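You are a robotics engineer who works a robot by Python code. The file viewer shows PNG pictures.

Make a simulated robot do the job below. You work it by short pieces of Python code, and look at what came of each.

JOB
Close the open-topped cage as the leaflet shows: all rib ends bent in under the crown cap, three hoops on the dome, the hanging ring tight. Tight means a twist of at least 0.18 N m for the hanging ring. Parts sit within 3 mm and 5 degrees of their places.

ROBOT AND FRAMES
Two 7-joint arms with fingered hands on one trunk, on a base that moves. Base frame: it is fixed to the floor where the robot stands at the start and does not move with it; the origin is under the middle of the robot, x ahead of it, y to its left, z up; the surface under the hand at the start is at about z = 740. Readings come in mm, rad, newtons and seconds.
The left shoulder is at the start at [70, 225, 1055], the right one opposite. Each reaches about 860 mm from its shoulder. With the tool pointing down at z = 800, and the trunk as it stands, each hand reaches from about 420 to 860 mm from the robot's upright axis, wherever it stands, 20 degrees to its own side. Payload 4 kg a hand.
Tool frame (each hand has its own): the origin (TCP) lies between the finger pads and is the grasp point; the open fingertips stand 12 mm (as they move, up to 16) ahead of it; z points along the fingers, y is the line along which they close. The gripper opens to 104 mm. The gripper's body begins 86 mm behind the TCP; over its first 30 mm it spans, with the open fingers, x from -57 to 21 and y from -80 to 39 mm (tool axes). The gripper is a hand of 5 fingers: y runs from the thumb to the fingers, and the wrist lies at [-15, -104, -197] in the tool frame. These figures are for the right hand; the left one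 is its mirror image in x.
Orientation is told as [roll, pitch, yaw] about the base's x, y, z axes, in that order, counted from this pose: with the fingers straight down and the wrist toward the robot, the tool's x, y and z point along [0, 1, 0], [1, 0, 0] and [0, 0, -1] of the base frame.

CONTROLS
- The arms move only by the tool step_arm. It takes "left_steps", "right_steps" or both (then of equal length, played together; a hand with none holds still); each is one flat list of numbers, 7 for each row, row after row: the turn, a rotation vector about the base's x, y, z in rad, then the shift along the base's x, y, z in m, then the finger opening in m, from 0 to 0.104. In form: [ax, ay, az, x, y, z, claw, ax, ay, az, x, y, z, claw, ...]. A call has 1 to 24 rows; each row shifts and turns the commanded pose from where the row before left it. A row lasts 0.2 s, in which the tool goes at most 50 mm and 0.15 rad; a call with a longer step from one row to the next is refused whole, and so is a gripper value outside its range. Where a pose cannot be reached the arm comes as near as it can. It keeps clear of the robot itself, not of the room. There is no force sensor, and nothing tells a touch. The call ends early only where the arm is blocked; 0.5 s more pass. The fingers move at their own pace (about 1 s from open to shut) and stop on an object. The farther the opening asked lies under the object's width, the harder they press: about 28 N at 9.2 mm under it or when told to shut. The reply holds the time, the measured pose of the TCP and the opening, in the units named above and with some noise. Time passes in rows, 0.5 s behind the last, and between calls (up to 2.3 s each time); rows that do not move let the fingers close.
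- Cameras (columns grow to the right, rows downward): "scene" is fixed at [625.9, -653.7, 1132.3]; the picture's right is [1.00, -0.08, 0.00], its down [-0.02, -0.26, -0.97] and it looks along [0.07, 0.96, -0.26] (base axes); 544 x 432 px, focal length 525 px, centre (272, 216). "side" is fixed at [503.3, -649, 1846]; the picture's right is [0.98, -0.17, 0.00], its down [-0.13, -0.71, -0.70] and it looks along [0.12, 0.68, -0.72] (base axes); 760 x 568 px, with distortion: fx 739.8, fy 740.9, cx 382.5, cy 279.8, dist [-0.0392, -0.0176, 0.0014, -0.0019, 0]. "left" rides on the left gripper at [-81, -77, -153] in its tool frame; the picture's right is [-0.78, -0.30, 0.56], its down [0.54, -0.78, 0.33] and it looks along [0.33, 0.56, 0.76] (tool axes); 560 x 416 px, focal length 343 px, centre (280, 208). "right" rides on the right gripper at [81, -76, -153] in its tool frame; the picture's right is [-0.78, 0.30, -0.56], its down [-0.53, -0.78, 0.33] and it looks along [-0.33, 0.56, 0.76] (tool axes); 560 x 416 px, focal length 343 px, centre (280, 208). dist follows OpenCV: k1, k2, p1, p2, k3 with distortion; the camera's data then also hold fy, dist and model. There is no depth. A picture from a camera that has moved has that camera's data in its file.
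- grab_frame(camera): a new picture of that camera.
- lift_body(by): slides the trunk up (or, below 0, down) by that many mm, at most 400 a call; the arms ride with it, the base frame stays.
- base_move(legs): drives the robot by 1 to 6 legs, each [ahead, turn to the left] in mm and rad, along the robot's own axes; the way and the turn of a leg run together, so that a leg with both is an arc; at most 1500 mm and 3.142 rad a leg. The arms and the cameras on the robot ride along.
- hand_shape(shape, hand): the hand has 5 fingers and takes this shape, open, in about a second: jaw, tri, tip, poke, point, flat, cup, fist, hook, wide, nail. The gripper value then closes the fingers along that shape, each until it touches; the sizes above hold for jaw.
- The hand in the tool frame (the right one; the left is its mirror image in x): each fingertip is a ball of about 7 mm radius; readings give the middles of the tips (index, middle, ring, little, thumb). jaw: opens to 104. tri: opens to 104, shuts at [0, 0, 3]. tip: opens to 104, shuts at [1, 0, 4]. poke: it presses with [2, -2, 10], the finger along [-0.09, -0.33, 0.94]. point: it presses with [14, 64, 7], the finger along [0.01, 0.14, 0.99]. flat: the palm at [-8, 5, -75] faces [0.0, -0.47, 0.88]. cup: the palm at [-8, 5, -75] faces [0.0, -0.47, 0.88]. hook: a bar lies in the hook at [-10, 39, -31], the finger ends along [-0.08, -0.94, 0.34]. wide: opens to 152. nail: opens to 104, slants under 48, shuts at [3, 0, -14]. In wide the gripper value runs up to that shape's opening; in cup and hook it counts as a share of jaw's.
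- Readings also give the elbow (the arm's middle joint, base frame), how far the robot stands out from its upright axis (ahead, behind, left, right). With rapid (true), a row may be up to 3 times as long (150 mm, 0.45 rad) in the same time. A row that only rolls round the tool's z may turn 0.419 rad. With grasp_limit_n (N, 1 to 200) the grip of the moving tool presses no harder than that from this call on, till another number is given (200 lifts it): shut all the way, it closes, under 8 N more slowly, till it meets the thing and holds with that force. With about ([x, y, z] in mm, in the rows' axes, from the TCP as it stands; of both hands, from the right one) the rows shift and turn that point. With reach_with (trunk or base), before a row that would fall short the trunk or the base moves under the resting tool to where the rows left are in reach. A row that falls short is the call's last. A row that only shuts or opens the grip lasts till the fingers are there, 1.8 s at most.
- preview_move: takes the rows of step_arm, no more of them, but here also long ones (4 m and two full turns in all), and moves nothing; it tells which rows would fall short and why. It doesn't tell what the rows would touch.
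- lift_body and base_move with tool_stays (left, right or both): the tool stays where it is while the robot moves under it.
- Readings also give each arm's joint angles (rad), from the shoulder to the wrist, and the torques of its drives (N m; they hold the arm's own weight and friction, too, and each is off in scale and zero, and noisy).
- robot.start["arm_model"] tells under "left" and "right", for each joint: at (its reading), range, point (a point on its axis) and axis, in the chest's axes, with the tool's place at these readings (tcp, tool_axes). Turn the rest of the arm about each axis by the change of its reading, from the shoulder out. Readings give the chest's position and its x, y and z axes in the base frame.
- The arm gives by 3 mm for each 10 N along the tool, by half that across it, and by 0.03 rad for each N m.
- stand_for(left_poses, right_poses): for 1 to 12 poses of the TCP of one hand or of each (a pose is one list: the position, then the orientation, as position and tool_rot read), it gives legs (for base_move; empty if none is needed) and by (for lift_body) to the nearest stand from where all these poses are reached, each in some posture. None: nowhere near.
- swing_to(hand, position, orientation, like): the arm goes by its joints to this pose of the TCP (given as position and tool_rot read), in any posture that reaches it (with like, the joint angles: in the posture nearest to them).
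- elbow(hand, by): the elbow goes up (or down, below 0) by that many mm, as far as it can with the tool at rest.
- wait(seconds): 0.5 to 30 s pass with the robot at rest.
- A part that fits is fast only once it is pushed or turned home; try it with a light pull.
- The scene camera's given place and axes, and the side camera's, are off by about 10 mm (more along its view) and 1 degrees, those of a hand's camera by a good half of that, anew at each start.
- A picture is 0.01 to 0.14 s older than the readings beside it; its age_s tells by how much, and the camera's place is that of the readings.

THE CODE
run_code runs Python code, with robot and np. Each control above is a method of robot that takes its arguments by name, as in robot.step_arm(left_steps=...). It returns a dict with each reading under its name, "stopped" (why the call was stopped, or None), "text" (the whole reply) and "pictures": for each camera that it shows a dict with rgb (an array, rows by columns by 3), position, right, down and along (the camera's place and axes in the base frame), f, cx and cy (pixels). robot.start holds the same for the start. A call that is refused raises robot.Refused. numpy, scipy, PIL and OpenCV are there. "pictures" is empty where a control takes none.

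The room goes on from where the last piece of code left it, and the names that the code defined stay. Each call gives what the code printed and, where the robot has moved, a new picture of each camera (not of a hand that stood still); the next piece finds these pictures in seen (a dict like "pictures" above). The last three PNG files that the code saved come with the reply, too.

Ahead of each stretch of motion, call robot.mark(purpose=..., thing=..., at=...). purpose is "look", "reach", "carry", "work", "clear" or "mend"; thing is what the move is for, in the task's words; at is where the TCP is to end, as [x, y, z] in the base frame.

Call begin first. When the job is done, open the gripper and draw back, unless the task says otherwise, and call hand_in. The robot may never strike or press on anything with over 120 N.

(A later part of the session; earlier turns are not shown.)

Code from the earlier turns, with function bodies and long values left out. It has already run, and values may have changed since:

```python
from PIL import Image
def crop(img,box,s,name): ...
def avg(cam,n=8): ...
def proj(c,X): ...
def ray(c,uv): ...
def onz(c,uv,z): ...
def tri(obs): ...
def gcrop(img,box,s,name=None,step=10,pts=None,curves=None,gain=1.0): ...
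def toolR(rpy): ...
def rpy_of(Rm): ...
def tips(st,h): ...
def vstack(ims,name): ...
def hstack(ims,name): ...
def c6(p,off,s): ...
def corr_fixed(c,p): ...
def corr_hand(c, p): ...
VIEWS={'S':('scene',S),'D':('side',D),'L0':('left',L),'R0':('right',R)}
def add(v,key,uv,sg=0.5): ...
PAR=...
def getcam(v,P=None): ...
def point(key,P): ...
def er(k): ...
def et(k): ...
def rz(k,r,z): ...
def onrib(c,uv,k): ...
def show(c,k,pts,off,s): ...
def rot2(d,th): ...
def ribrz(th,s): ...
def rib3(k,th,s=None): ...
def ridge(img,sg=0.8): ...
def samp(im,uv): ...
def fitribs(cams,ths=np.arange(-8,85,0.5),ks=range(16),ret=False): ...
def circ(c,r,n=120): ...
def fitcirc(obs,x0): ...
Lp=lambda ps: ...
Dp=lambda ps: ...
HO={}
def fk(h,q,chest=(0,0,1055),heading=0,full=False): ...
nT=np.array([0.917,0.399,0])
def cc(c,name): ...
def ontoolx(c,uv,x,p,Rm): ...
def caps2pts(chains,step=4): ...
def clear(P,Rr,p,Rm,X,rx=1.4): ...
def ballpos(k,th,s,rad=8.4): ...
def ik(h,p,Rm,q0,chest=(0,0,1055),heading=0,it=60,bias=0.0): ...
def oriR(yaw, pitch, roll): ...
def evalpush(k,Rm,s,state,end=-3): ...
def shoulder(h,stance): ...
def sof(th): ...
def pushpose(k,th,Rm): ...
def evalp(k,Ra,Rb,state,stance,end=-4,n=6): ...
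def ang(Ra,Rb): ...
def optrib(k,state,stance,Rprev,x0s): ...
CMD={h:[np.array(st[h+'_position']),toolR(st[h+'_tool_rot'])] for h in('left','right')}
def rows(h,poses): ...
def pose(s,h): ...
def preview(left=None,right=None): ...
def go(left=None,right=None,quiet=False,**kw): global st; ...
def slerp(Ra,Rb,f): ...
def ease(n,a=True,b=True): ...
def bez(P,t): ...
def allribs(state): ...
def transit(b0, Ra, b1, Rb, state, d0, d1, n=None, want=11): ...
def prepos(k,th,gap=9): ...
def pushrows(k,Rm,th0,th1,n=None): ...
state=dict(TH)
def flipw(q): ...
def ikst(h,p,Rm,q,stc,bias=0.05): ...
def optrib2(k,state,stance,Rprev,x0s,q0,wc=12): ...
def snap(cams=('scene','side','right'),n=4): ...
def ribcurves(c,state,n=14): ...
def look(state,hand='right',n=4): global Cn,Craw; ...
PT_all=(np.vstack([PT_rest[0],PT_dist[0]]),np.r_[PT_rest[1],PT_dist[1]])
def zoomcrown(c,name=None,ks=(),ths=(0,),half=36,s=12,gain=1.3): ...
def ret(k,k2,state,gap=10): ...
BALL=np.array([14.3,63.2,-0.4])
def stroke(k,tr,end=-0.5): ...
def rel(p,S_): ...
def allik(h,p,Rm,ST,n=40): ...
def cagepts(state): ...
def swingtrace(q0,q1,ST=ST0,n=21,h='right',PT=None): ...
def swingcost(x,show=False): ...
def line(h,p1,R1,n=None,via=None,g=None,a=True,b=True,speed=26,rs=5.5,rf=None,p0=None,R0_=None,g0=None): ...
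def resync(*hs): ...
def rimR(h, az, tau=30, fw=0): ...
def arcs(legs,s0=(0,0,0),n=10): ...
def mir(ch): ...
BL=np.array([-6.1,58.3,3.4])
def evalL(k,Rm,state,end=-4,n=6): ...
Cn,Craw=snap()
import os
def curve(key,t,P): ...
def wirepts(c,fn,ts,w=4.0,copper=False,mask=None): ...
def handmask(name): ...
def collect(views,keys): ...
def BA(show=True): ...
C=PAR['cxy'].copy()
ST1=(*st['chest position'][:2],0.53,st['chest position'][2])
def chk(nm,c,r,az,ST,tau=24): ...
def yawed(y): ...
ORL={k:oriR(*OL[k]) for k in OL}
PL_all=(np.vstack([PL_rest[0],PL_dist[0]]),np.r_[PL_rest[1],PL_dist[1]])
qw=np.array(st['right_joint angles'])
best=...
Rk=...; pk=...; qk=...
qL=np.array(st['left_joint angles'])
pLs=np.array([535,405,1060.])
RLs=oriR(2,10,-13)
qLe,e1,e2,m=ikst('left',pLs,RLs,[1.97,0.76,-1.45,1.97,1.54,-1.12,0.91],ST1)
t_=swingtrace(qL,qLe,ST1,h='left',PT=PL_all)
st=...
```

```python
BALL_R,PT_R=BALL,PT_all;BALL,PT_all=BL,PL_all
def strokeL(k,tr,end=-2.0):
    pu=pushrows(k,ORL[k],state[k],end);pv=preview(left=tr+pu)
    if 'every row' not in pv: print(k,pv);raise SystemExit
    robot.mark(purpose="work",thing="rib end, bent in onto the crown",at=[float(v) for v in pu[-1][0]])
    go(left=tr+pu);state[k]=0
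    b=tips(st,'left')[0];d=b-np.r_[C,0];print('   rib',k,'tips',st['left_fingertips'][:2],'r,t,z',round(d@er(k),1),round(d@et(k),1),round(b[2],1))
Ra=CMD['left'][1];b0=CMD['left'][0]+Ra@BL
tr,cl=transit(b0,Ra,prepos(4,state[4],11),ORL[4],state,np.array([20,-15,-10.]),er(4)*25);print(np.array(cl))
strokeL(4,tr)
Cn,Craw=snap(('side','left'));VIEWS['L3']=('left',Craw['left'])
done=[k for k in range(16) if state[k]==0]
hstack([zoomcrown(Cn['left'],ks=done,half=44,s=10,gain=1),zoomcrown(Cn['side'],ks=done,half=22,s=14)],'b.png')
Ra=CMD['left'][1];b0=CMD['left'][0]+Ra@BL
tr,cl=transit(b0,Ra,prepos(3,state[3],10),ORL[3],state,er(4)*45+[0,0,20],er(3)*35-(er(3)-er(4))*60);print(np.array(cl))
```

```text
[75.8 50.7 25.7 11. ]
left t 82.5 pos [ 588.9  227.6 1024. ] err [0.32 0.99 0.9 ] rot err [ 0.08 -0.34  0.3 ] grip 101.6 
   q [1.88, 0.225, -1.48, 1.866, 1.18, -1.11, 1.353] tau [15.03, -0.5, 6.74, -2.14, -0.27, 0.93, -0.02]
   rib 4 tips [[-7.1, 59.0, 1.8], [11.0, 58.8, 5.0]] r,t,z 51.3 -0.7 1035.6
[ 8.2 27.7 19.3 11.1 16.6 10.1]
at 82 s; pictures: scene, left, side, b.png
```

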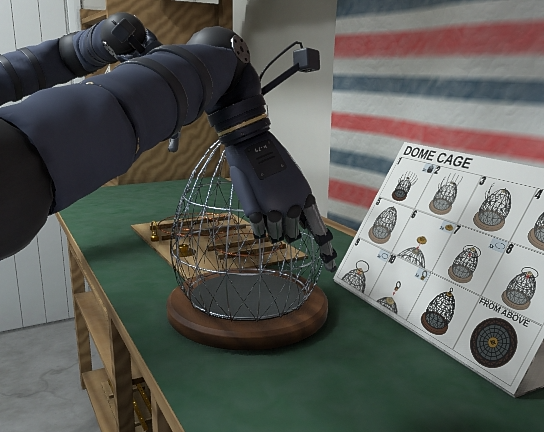

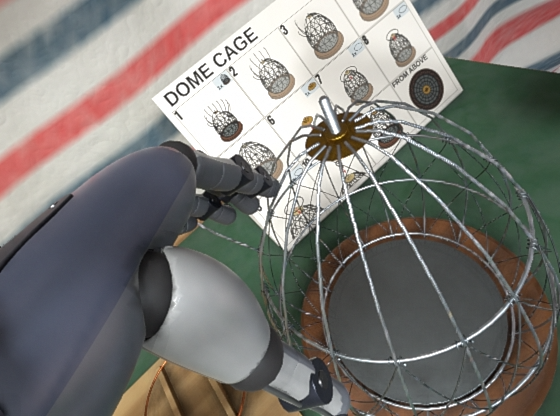

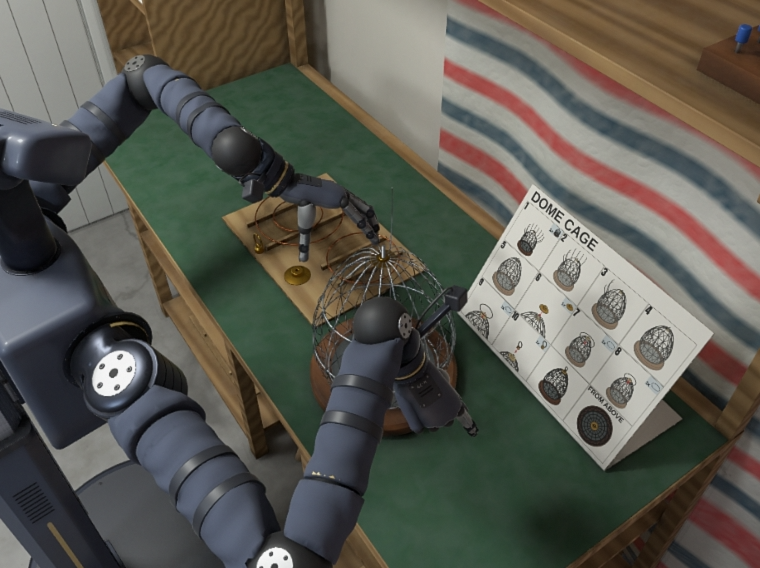

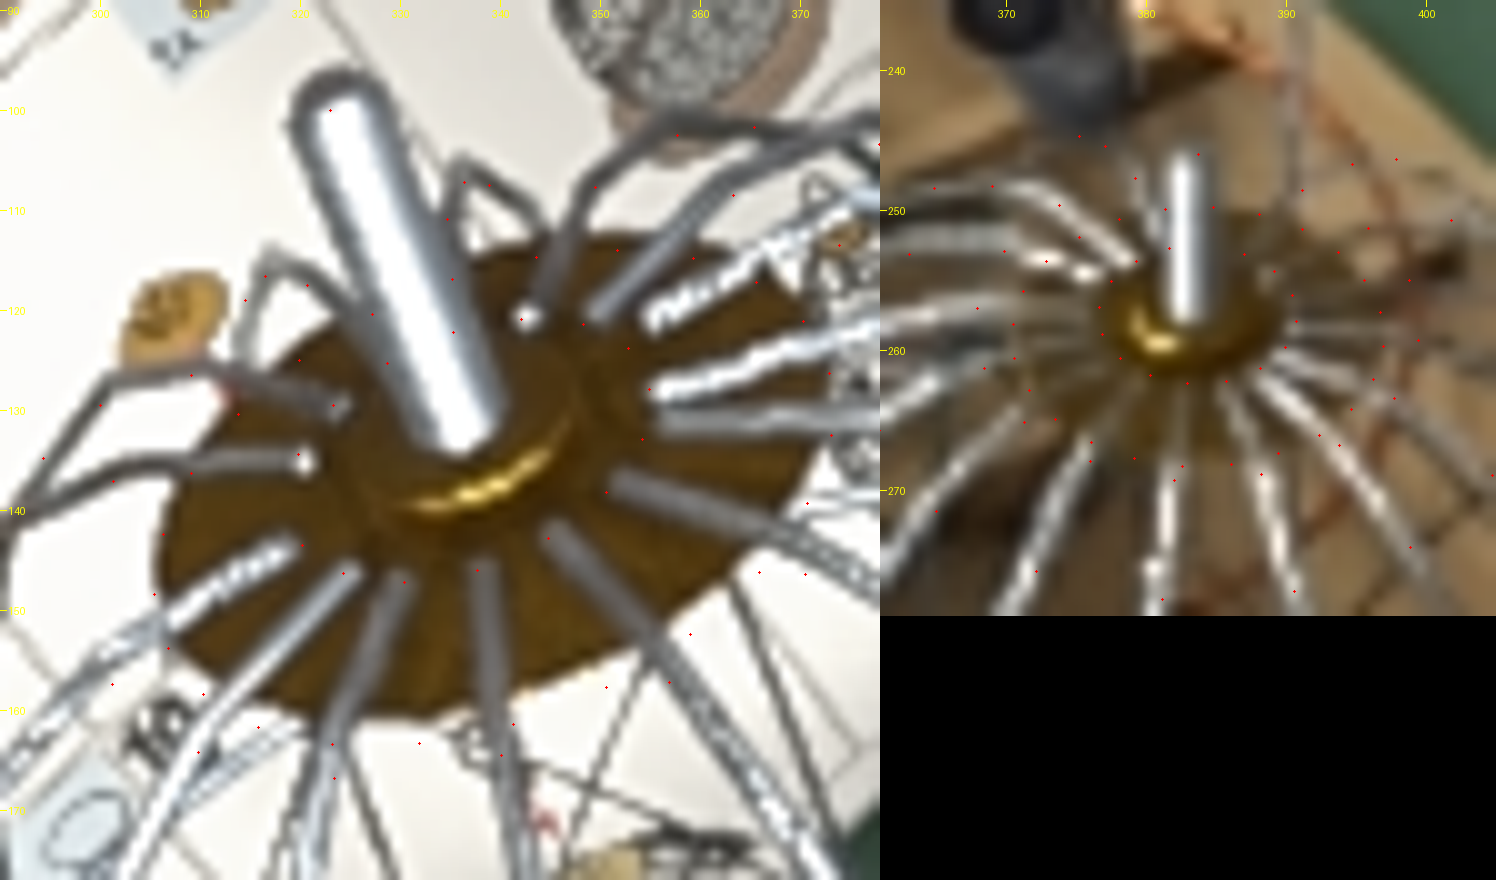

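```python
strokeL(3,tr)
Cn,Craw=snap(('side','left'));VIEWS['L4']=('left',Craw['left'])
hstack([zoomcrown(Cn['left'],ks=range(16),half=44,s=10,gain=1),zoomcrown(Cn['side'],ks=range(16),half=22,s=14)],'b.png')
# the cap's shape from the earlier views
ims=[]
for v in('L0','R2','R5','R7','R9','S'):
    c=getcam(v);u=proj(c,[521.1,447.8,757])[0];d=np.linalg.norm(c['position']-[521,448,757]);hf=int(38*c['f']/d)+1
    if u[0]<hf: continue
    box=(int(u[0])-hf,int(u[1])-hf,int(u[0])+hf,int(u[1])+hf)
    ims.append(gcrop(c['rgb'],box,460/(2*hf),None,step=0,gain=1.3,curves=[proj(c,circ([521.1,447.8,747.5],28,24)),proj(c,circ([521.1,447.8,765.8],12,16))]))
hstack(ims[:3],'t1.png');hstack(ims[3:],'t2.png');vstack([Image.open('t1.png'),Image.open('t2.png')],'a.png');os.remove('t1.png');os.remove('t2.png')
```

```text
left t 85.8 pos [ 609.9  227.3 1017.5] err [0.22 1.43 0.37] rot err [-0.2  -0.19  0.14] grip 103.1 
   q [1.827, 0.223, -1.501, 1.864, 1.021, -1.042, 1.379] tau [15.24, -0.75, 6.86, -1.06, -0.22, 1.0, -0.06]
   rib 3 tips [[-6.9, 58.8, 2.9], [11.0, 58.8, 5.0]] r,t,z 51.7 -0.2 1033.8
at 86 s; pictures: scene, left, side, b.png, a.png
```

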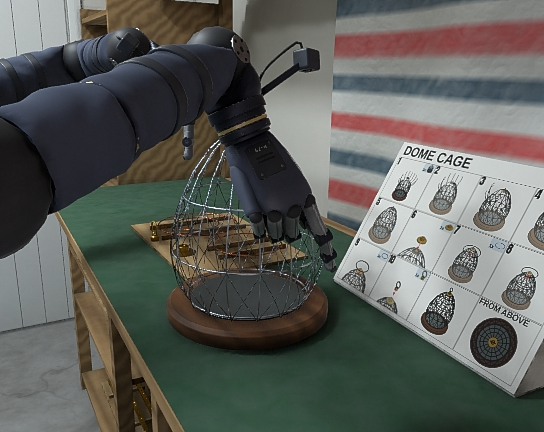

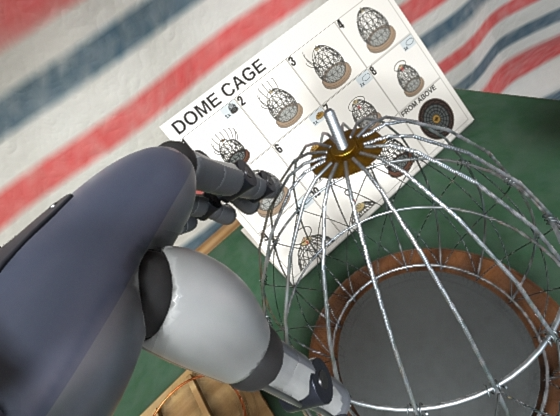

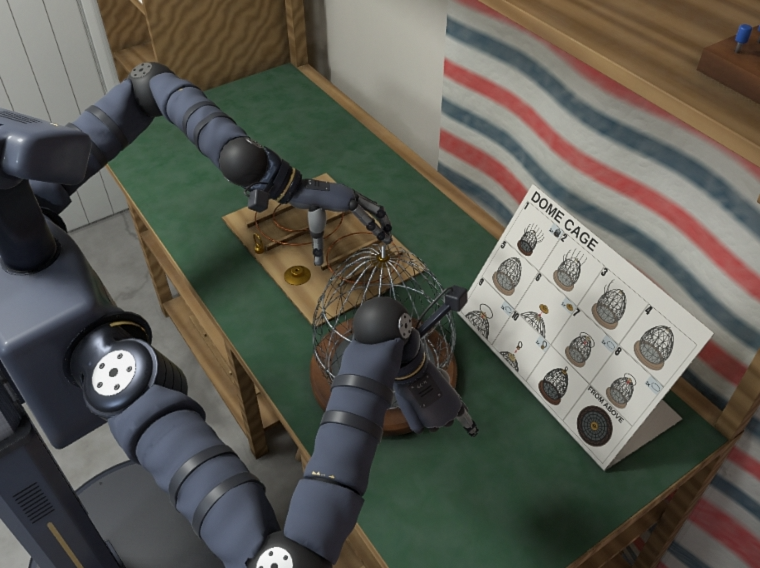

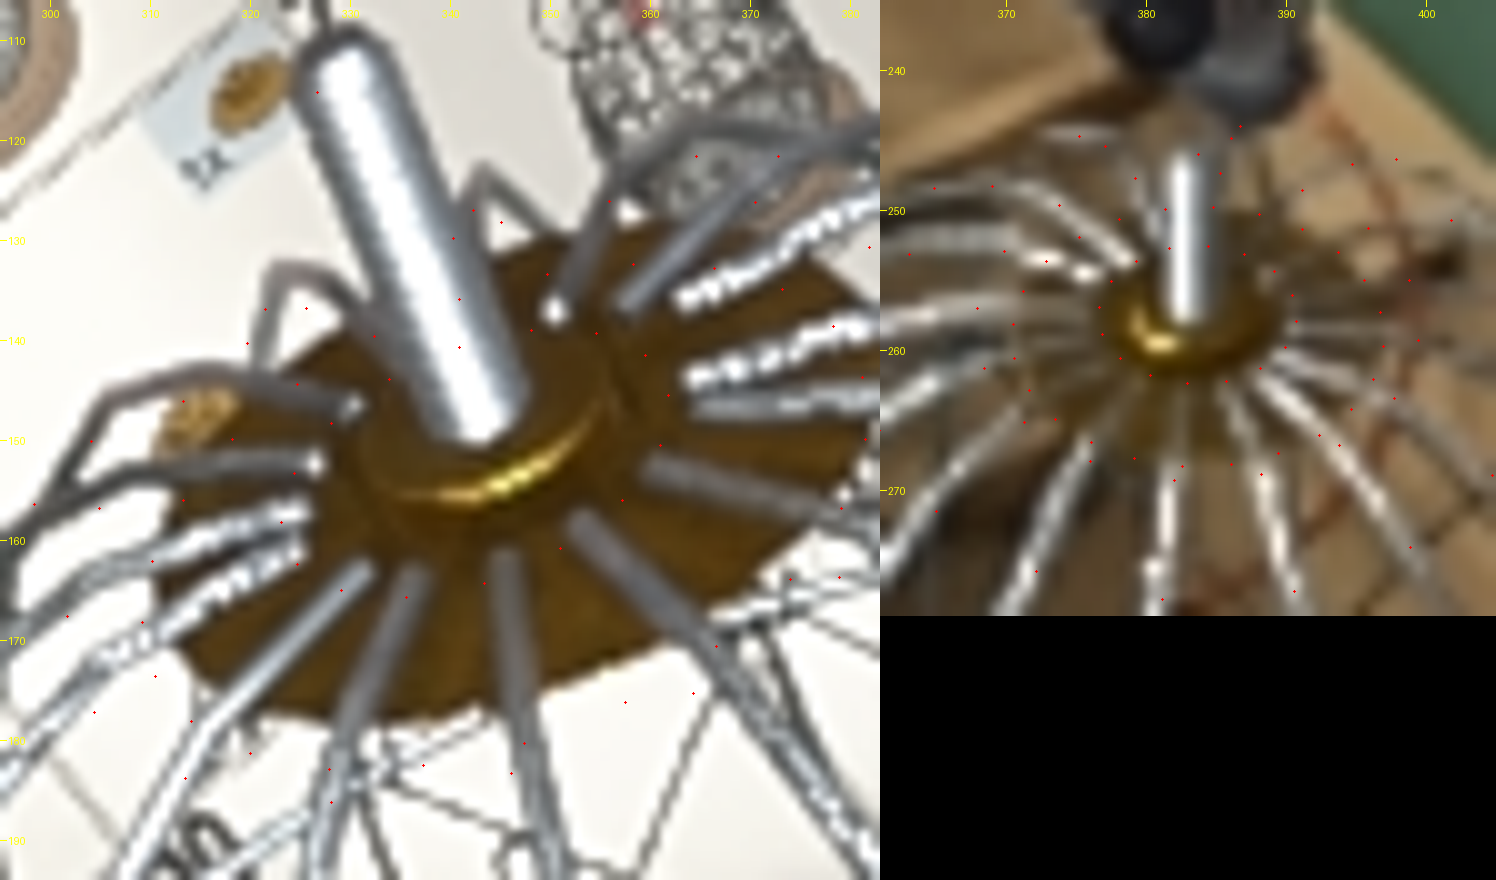

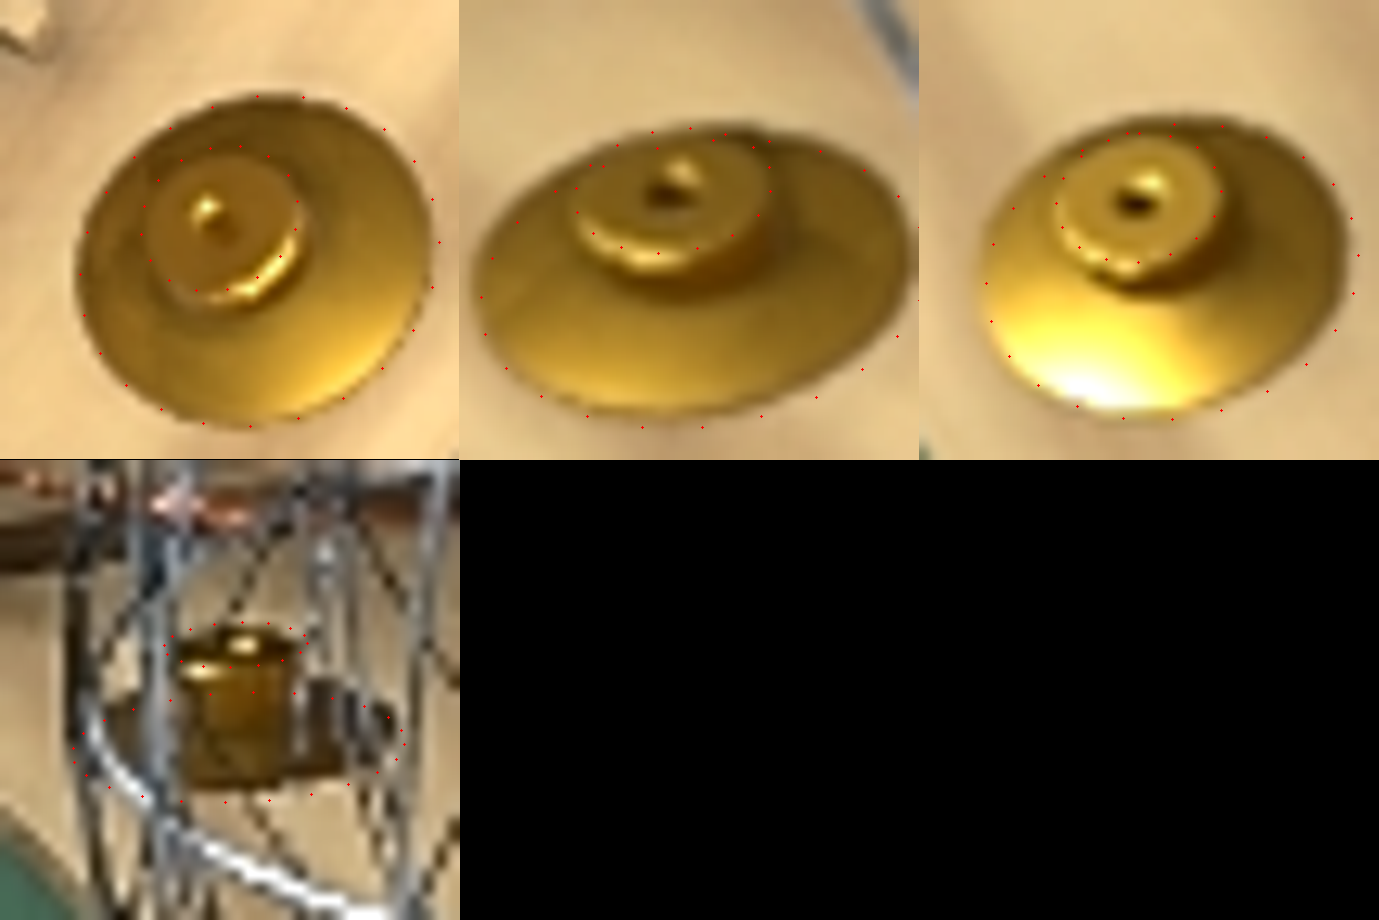

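```python
XC=cagepts(state)
RC=oriR(12,0,0);CAP=np.array([521.1,447.8,762.])
off=np.array([2,1,4.5])
pc=CMD['left'][0];p1=CAP-RC@off+[0,0,42]
path=line('left',p1,RC,via=[pc+np.array([0,90,25]),p1+[0,0,130]],speed=32)
path=[(p,Rm,104 if i<2 else 40) for i,(p,Rm) in enumerate(path)]
print([round(clear(*PL_all,p,Rm,XC)) for p,Rm,g in path],preview(left=path))
robot.mark(purpose="reach",thing="crown cap",at=[float(v) for v in CAP-RC@off])
go(left=path);print(st['left_fingertips'])
Cn,Craw=snap(('scene','side','left'));VIEWS['L5']=('left',Craw['left'])
def capcurves(c,p,ztop): return [proj(c,circ([p[0],p[1],ztop-16.8],27.5,24)),proj(c,circ([p[0],p[1],ztop],10.8,16)),proj(c,[[p[0],p[1],ztop]])]
def zoomat(c,X,mm,W,name=None,**kw):
    u=proj(c,X)[0];d=(np.array(X)-c['position'])@c['along'];hf=int(mm*c['f']/d)+1
    box=(int(u[0])-hf,int(u[1])-hf,int(u[0])+hf,int(u[1])+hf);s=max(1,round(W/(2*hf)));print('box',box,'scale',s)
    kw.setdefault('gain',1.2);return gcrop(c['rgb'],box,s,name,**kw)
zoomat(Cn['left'],[521,448,770],60,1100,'a.png',curves=capcurves(Cn['left'],CAP,765.8),pts=proj(Cn['left'],tips(st,'left')))
```

```text
[8, 25, 42, 60, 80, 102, 118, 135, 147, 146, 138, 130] every row is in reach
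left t 88.7 pos [520.7 446.8 807.1] err [ 0.16  1.16 -1.4 ] rot err [ 0.19 -0.08 -0.03] grip 41.0 
   q [1.611, 0.665, -1.784, 2.051, 0.887, -1.127, 1.265] tau [15.6, -0.19, 7.03, -0.17, -0.6, 0.49, 0.0]
[[-6.1, 27.0, 4.2], [10.1, 26.4, 3.7], [26.6, 28.1, -0.1], [43.1, 29.1, -11.8], [-0.1, -28.1, 2.3]]
box (219, 187, 417, 385) scale 6
at 89 s; pictures: scene, left, side, a.png
```

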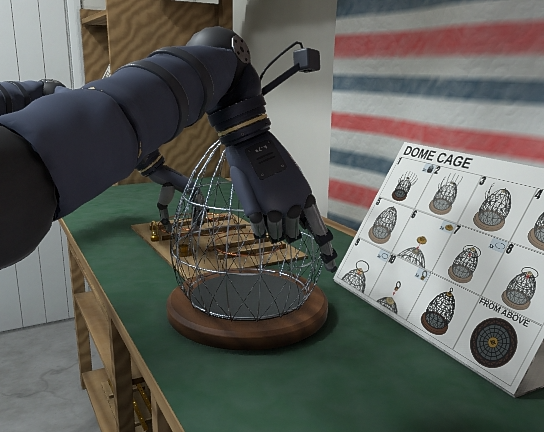

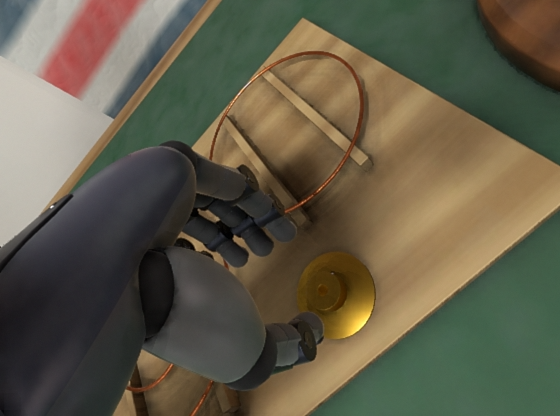

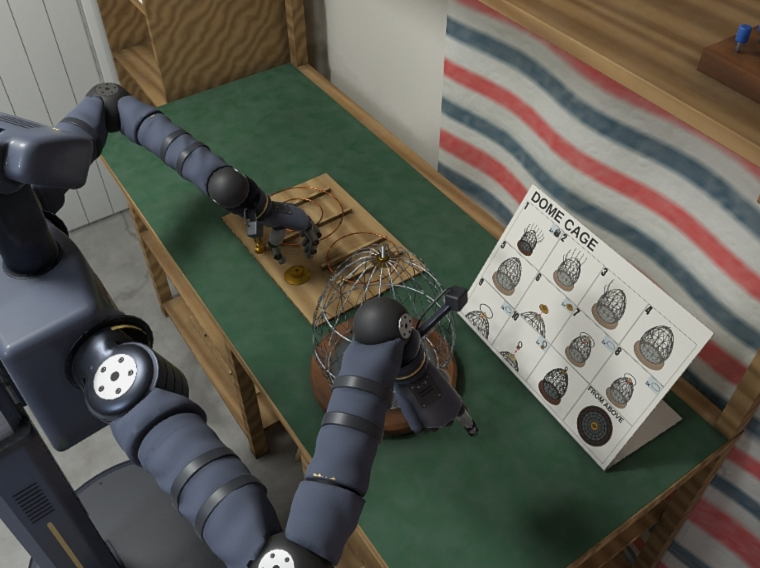

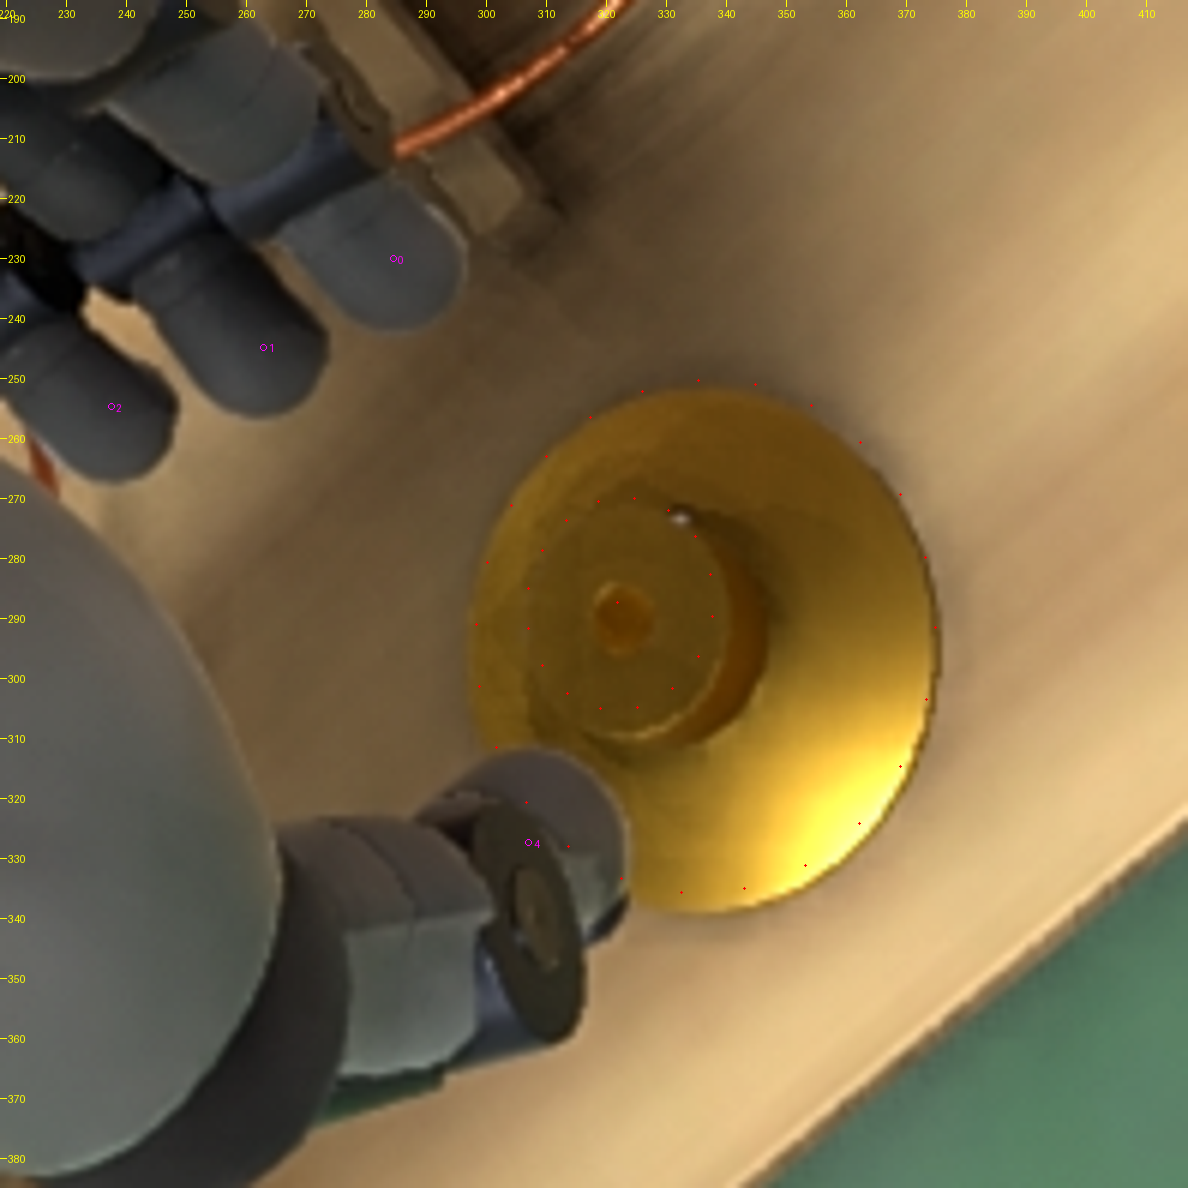

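```python
st_L5=st
add('L5',('free','cap'),c6((624,618),(219,187),6),0.5)
Tt=tips(st,'left')
for i,p in((0,(395,262)),(1,(258,348)),(2,(108,410)),(4,(532,845))): add('L5',('known',tuple(Tt[i])),c6(p,(219,187),6),0.8)
def boxof(c,half):
    u=proj(c,[*C,1048])[0];return (int(u[0]-half),int(u[1]-half*0.9))
add('L3',('axis','stud'),c6((334,85),boxof(getcam('L3'),44),10),0.7);add('L4',('axis','stud'),c6((338,45),boxof(getcam('L4'),44),10),0.7)
add('L2',('free','B1'),(804/2.5,579/2.5),.7);add('L2',('free','B4'),(1200/2.5,894/2.5),.7);add('L2',('free','lbl'),(963/2.5,470/2.5),.8);add('L2',('free','B2'),(349/2.5,1025/2.5),.8)
add('L5',('free','B1'),(302.5,17.5),1.2)
BA(False)
def handmask(name):
    if name=='right':return lambda u:(u[0]>250 and u[1]>130)
    if name=='left':return lambda u:(u[0]<300 and u[1]>135 and u[1]<270) or (u[1]>230 and u[1]-230>(u[0]-230)*0.9)
    return None
for n in HO: print(PAR['h_'+n])
collect(['L2','L3','L4','L5'],['top','mid','h_big','h_mid','h_small']);BA()
c=getcam('L5');zoomat(c,[521,448,770],60,1100,'a.png',curves=capcurves(c,PAR['f_cap'],PAR['f_cap'][2]),pts=proj(c,tips(st,'left')))
```

```text
[542.26 623.57  97.42]
[661.24 464.6   76.02]
[539.45 625.34  54.79]
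cxy [651.547, 169.392] [0.39, 0.32]
ph [6.288] [0.1]
top [100.792, 944.652] [0.14, 0.45]
mid [121.788, 856.957] [0.17, 0.54]
bot [100.617, 777.467] [0.6, 0.89]
stud [1068.76] [0.42]
disc [1040.944] [0.76]
scene [-0.378, 8.67, 3.159, -0.008, -0.014, 0.001] [1.35, 1.55, 0.95, 0.0, 0.0, 0.0]
side [0.641, 3.18, 0.418, 0.002, 0.0, -0.002] [1.52, 1.31, 1.88, 0.0, 0.0, 0.0]
left [-4.421, -2.183, 6.715, -0.005, -0.004, 0.003] [0.44, 0.46, 0.51, 0.0, 0.0, 0.0]
right [6.676, 2.134, -10.868, 0.006, -0.007, 0.006] [0.44, 0.44, 0.49, 0.0, 0.0, 0.0]
f_lbl [822.284, 295.729, 742.901] [1.09, 0.82, 1.28]
f_lbr [980.458, -93.572, 742.493] [1.47, 1.42, 1.54]
f_ltl [959.214, 349.03, 1004.756] [1.48, 2.41, 1.34]
f_B1 [790.486, 421.069, 748.667] [1.07, 0.83, 1.29]
f_B2 [623.737, 783.343, 745.717] [1.28, 1.4, 1.53]
f_cap [520.247, 447.993, 764.72] [0.44, 0.67, 1.13]
e_L0 [ 0.  -0.2 -0.1] [ 0.5 -0.7  0.6]; e_R0 [-0.4  0.   0.1] [ 0.1 -2.4 -0.1]; h_big [541.991, 623.774, 97.45] [0.49, 0.66, 0.15]
h_mid [661.046, 464.766, 76.065] [0.5, 0.48, 0.13]
h_small [539.182, 625.574, 54.8] [0.5, 0.68, 0.12]
hz [761.76] [0.71]
f_B3 [368.421, 663.236, 747.746] [0.72, 0.99, 1.08]
f_B4 [539.595, 303.008, 745.973] [0.75, 0.65, 1.72]
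e_R1 [-0.2 -0.8  0.3] [-0.4  0.7 -0.3]; e_R2 [ 0.3  0.1 -0.4] [-0.2 -0.4 -0.8]; e_R3 [-0.3 -0.1 -0.7] [-0.  -1.6  1. ]; e_R4 [0.3 0.3 0.1] [0.2 0.2 0.7]; e_R5 [ 0.1  0.4 -0.4] [-0.2  1.6 -0.6]; e_R6 [-0.  -0.2 -0.2] [ 0.3 -0.3  0.3]; e_L1 [-0.  -0.1 -0.2] [ 1.2  0.4 -1. ]; e_R7 [ 0.  -0.7  1.1] [ 0.7 -0.   1.5]; e_R8 [-0.   0.1  0.3] [0.2 0.2 0.7]; e_R9 [-0.1  0.1  0.2] [-0.4 -0.7 -0.7]; e_R10 [ 0.5  0.4 -0.2] [ 0.   2.3 -1.2]; e_L2 [ 0.3  0.2 -0.1] [-2.2  1.1  0.8]; e_L3 [0.  0.1 0. ] [-0.7 -0.1  0.5]; e_L4 [-0.5  0.5  0.4] [-1.4 -0.9 -0.5]; e_L5 [ 0.  -0.6  0.1] [ 2.4 -0.  -0.2]; out S ('top', 6) [ 2.1  -0.63]
out S ('free', 'B2') [-1.9  -0.58]
out D ('top', 0) [-1.95  1.75]
out D ('top', 15) [-1.8   0.03]
out R0 ('top', 8) [2.48 0.91]
out L0 ('known', (np.float64(298.49982925003087), np.float64(494.85850009025), np.float64(1070.3))) [-2.17 -4.29]
rms 0.610044377506451 2637
box (219, 188, 417, 386) scale 6
at 89 s; pictures: a.png
```

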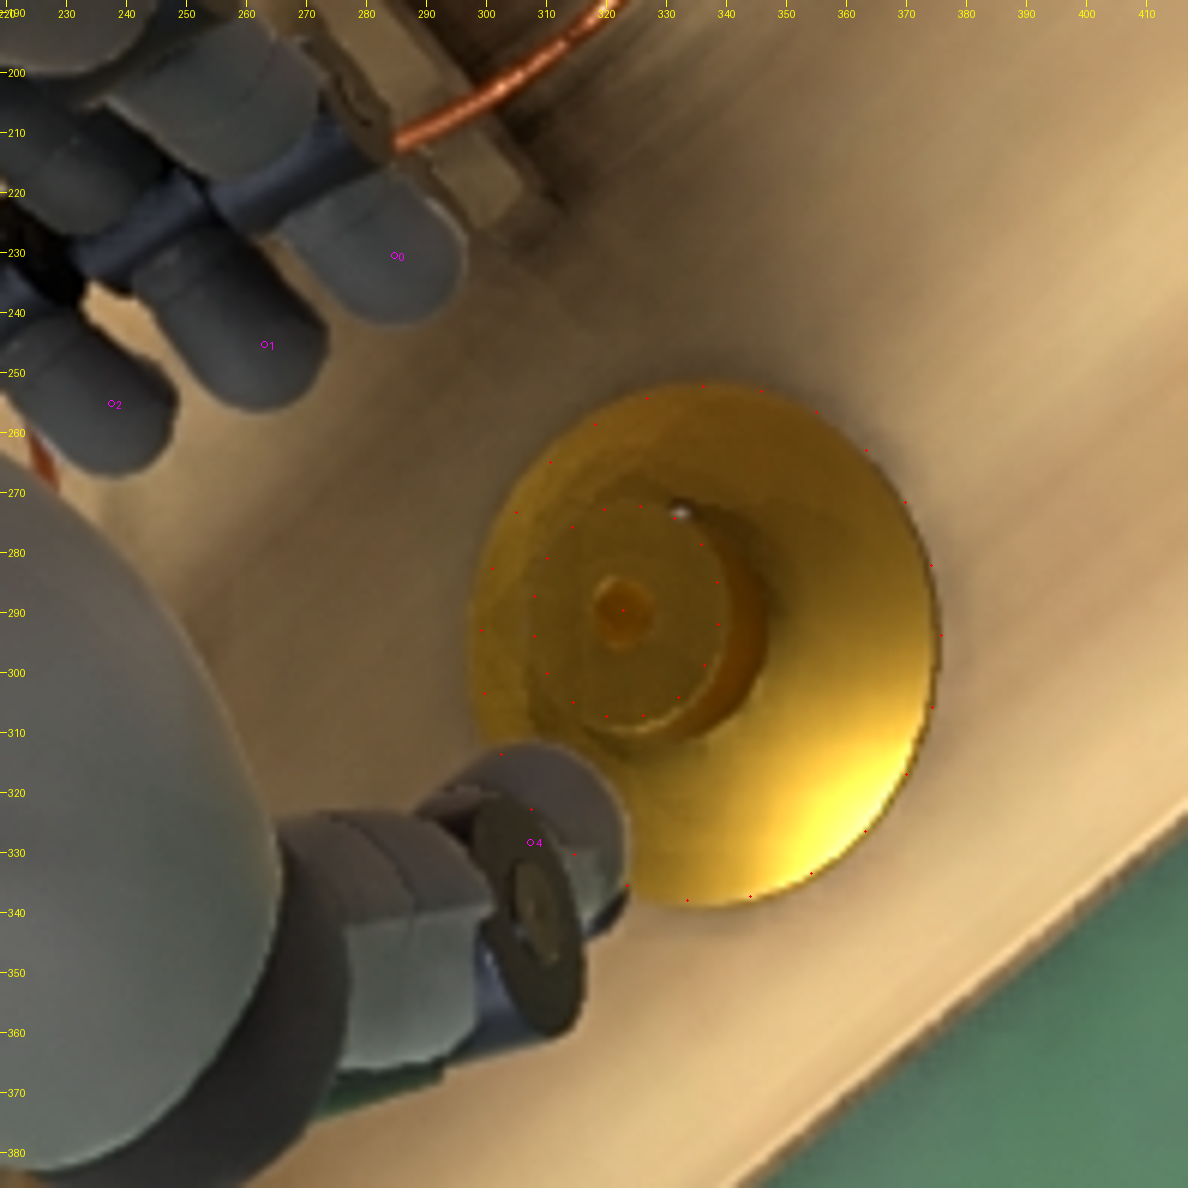

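```python
C=PAR['cxy'].copy();Sc,Dc=getcam('S'),getcam('D')
HC={n:np.r_[PAR['h_'+n][:2],PAR['hz']] for n in HO};HR={n:PAR['h_'+n][2] for n in HO}
RC=oriR(12,2.6,0);CAP=np.array([520.2,448.0,761.5]);off=np.array([1.8,0.5,3.1])
pg=CAP-RC@off;bias=np.array([0.2,1.0,-0.8])
path=line('left',pg-bias,RC,n=4,g=36,a=False)
go(left=path);print(pg,tips(st,'left')[[0,1,4]])
Cn,Craw=snap(('left',))
zoomat(Cn['left'],[521,448,765],45,1000,'a.png',curves=capcurves(Cn['left'],PAR['f_cap'],PAR['f_cap'][2]),pts=proj(Cn['left'],tips(st,'left')),gain=1.6)
```

```text
left t 89.9 pos [519.8 445.4 763.5] err [ 0.05  0.29 -1.87] rot err [-0.06  0.01 -0.09] grip 35.6 
   q [1.497, 0.665, -1.813, 2.046, 0.695, -1.087, 1.339] tau [15.85, -0.71, 7.18, 0.69, -0.61, 0.31, 0.04]
[519.95 446.11 764.57] [[545.68 444.93 761.34]
 [542.03 460.92 760.51]
 [494.46 440.46 758.73]]
box (195, 188, 369, 362) scale 6
at 90 s; pictures: scene, left, side, a.png
```

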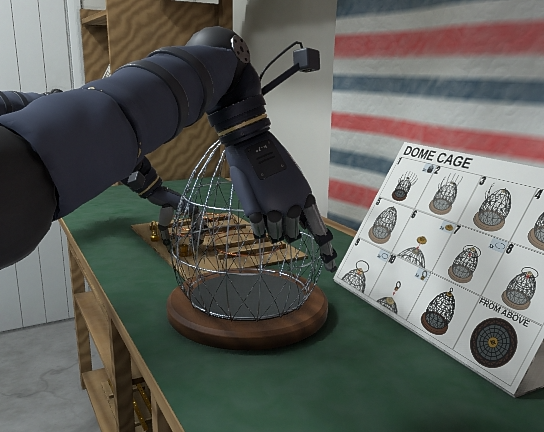

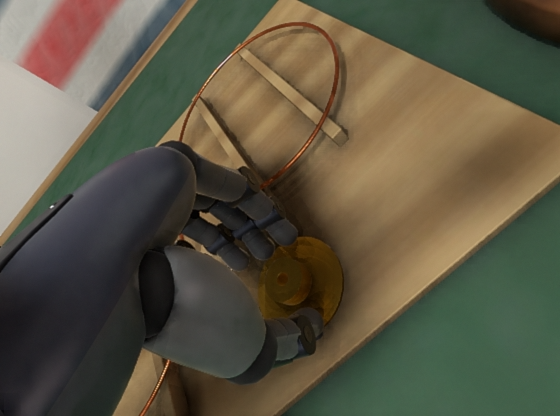

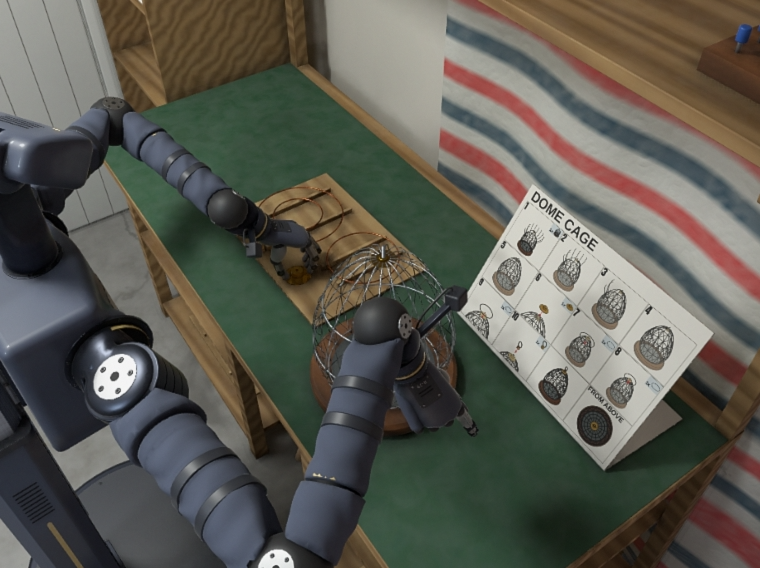

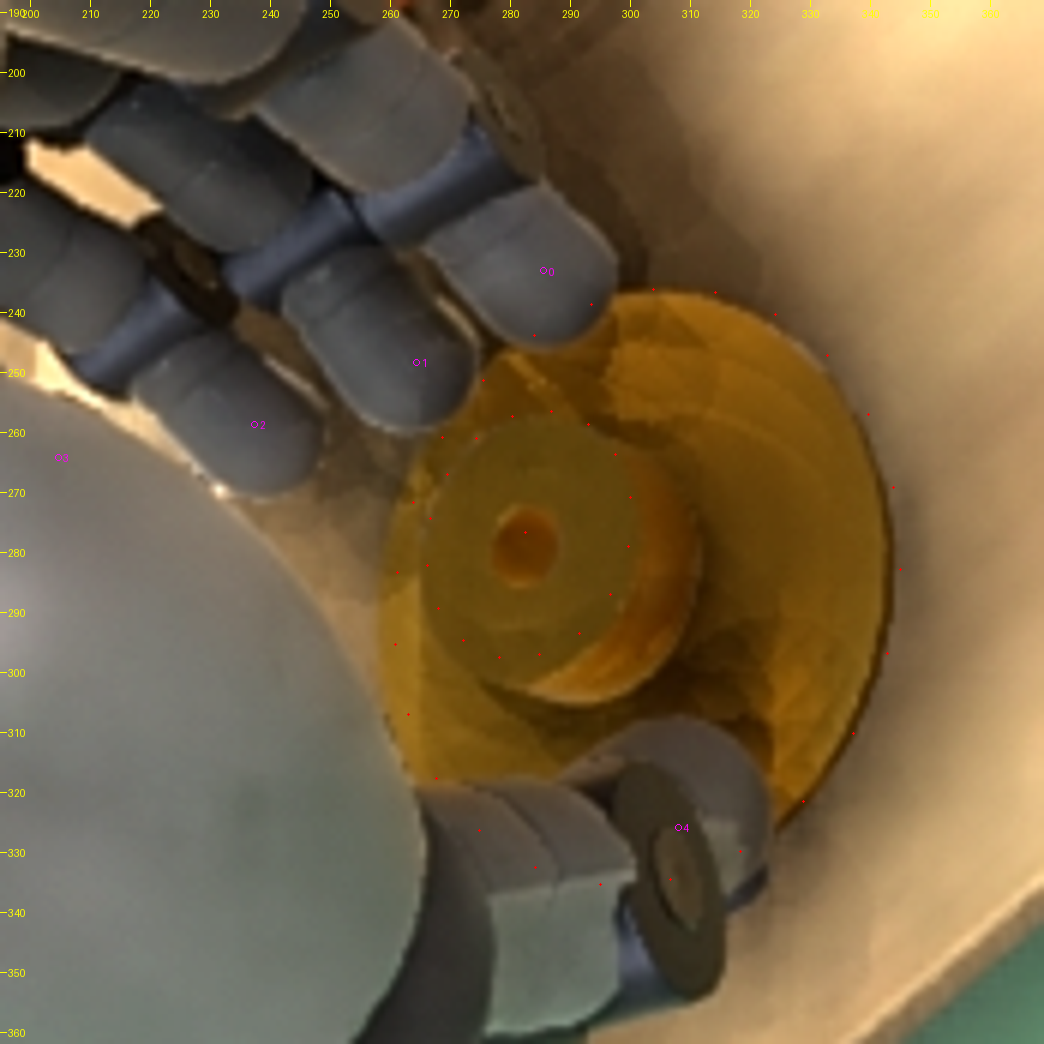

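```python
RC=oriR(12,0.8,0);p1=CMD['left'][0]+np.array([-0.5,0.3,1.4])
go(left=[(p1,RC,30),(p1,RC,0)],grasp_limit_n=15);print(st['left_fingertips'],tips(st,'left')[[0,1,4]])
Cn,Craw=snap(('left',))
zoomat(Cn['left'],[521,448,765],45,1000,'a.png',curves=capcurves(Cn['left'],PAR['f_cap'],PAR['f_cap'][2]),pts=proj(Cn['left'],tips(st,'left')),gain=1.6)
```

```text
left t 91.4 pos [518.8 444.3 765.8] err [-0.45 -1.11 -0.97] rot err [-0.01 -0.24 -0.08] grip 17.7 
   q [1.546, 0.654, -1.84, 2.037, 0.759, -1.079, 1.33] tau [15.71, -0.38, 7.09, 0.73, -0.62, 0.3, 0.04]
[[-5.6, 14.6, 4.0], [11.0, 16.1, 3.5], [27.5, 9.8, 0.5], [42.1, 10.8, -12.4], [-1.4, -17.1, 3.0]] [[534.31 441.85 762.07]
 [532.34 458.4  762.58]
 [502.41 439.41 762.49]]
box (198, 191, 368, 361) scale 6
at 91 s; pictures: scene, left, side, a.png
```

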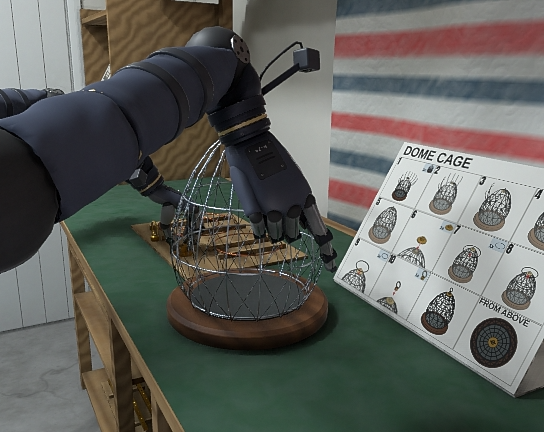

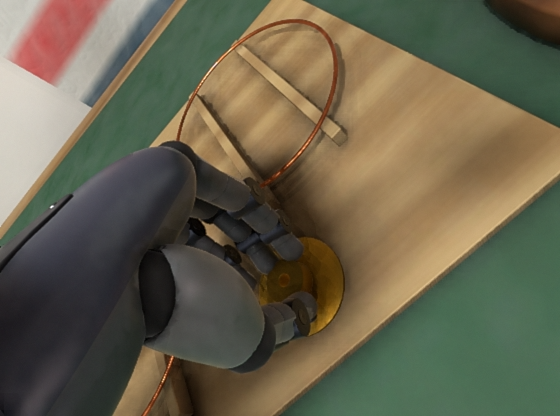

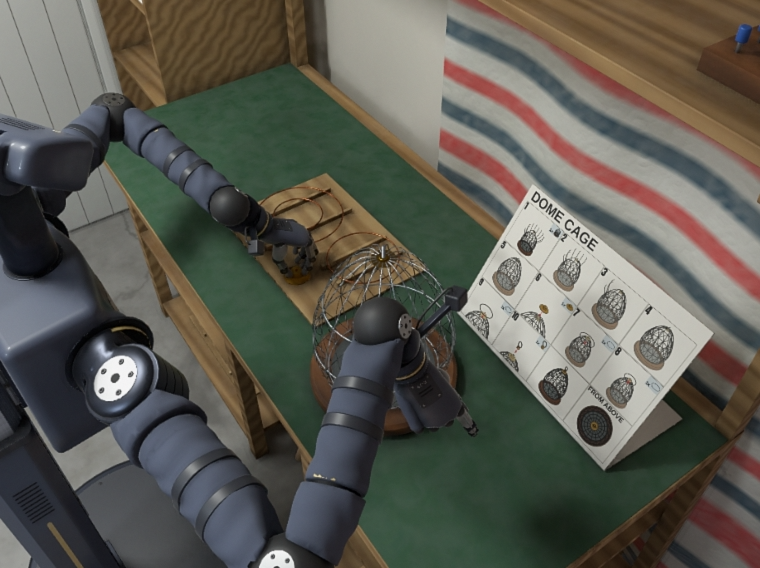

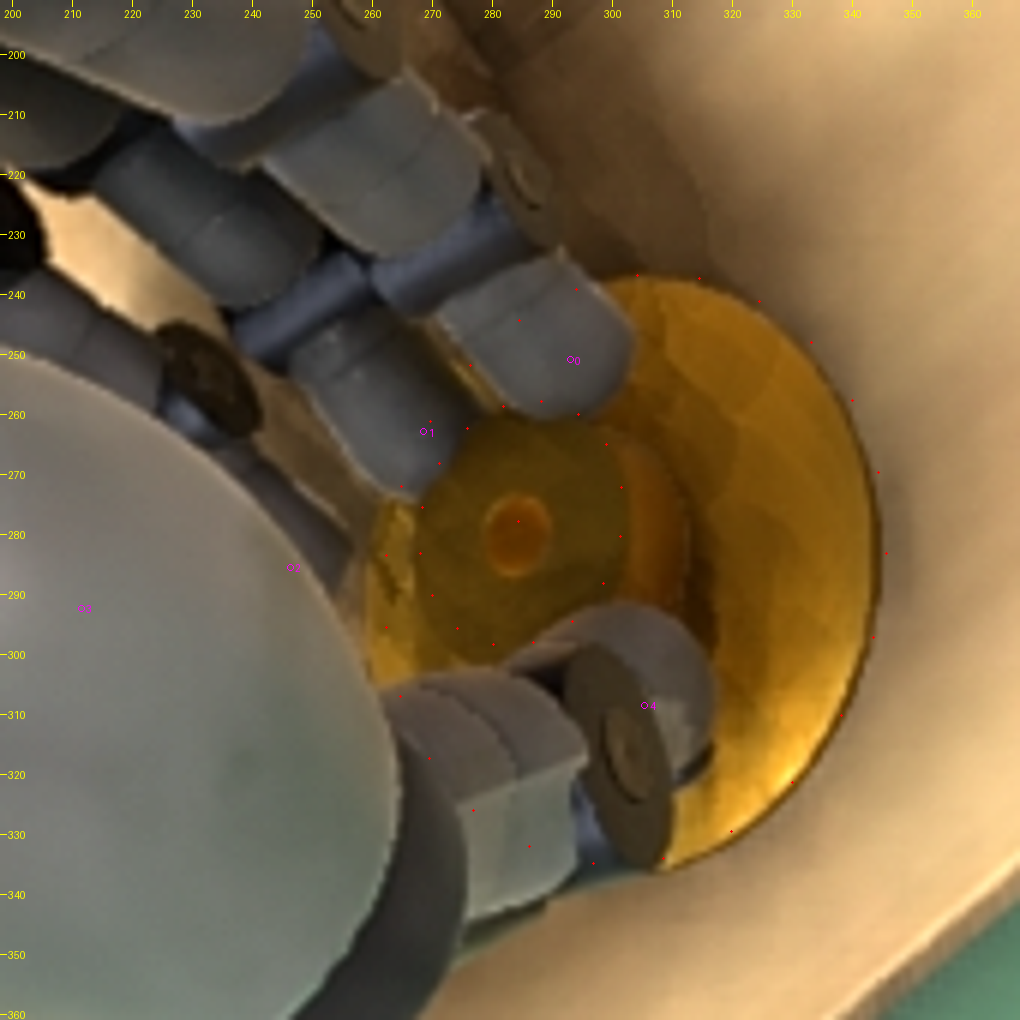

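```python
Craw_capgrip=Craw;st_capgrip=st
pg,Rg=pose(st,'left')
RP=oriR(-5,0.8,0);pc=CMD['left'][0];capoff=np.array([2.5,-0.5,1.0])
p1=np.r_[C,1130]-RP@capoff
lift=[(pc+[0,0,5],RC),(pc+[0,0,20],RC)]
path=lift+line('left',p1,RP,via=[pc+[0,0,260],np.array([600,290,1160.])],p0=pc+[0,0,20],a=False,speed=30,n=17)
capP=np.vstack([circ([0,0,18],28,16)]);
print([round(min(clear(*PL_all,p,Rm,XC),clear(capP,np.zeros(16),p,Rm,XC))) for p,Rm in path],np.linalg.norm(np.diff([p for p,_ in path],axis=0),axis=1).round(),preview(left=path))
robot.mark(purpose="carry",thing="crown cap",at=[float(C[0]),float(C[1]),1061.])
go(left=path);print(st['left_fingertips'])
Cn,Craw=snap(('scene','side','left'));VIEWS['L6']=('left',Craw['left'])
p,Rm=pose(st,'left');ct=p+Rm@capoff
zoomat(Cn['left'],[*C,1095],55,1100,'a.png',curves=capcurves(Cn['left'],ct,ct[2]),pts=proj(Cn['left'],[[*C,1068.8],[*C,1041]]),gain=1.3)
zoomat(Cn['side'],[*C,1085],60,900,'b.png',curves=capcurves(Cn['side'],ct,ct[2]),pts=proj(Cn['side'],[[*C,1068.8],[*C,1041]]),gain=1.5)
```

```text
[121, 124, 140, 147, 141, 131, 127, 117, 108, 100, 92, 84, 78, 69, 57, 51, 50, 52, 52] [15. 43. 43. 42. 41. 40. 39. 37. 35. 33. 31. 28. 26. 23. 20. 17. 14. 11.] every row is in reach
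left t 95.8 pos [ 652.1  166.4 1130. ] err [ 0.29 -0.46 -1.01] rot err [-0.06  0.    0.19] grip 14.5 
   q [2.213, -0.255, -1.511, 0.998, 1.726, -1.302, 0.737] tau [15.38, 5.65, 5.2, -4.39, -0.46, 0.99, 0.05]
[[-6.4, 13.7, 4.4], [11.0, 16.1, 3.5], [27.6, 8.4, 0.7], [42.4, 11.6, -11.6], [-0.7, -15.0, 1.8]]
box (223, 201, 407, 385) scale 6
box (343, 197, 423, 277) scale 11
at 96 s; pictures: scene, left, side, a.png, b.png
```

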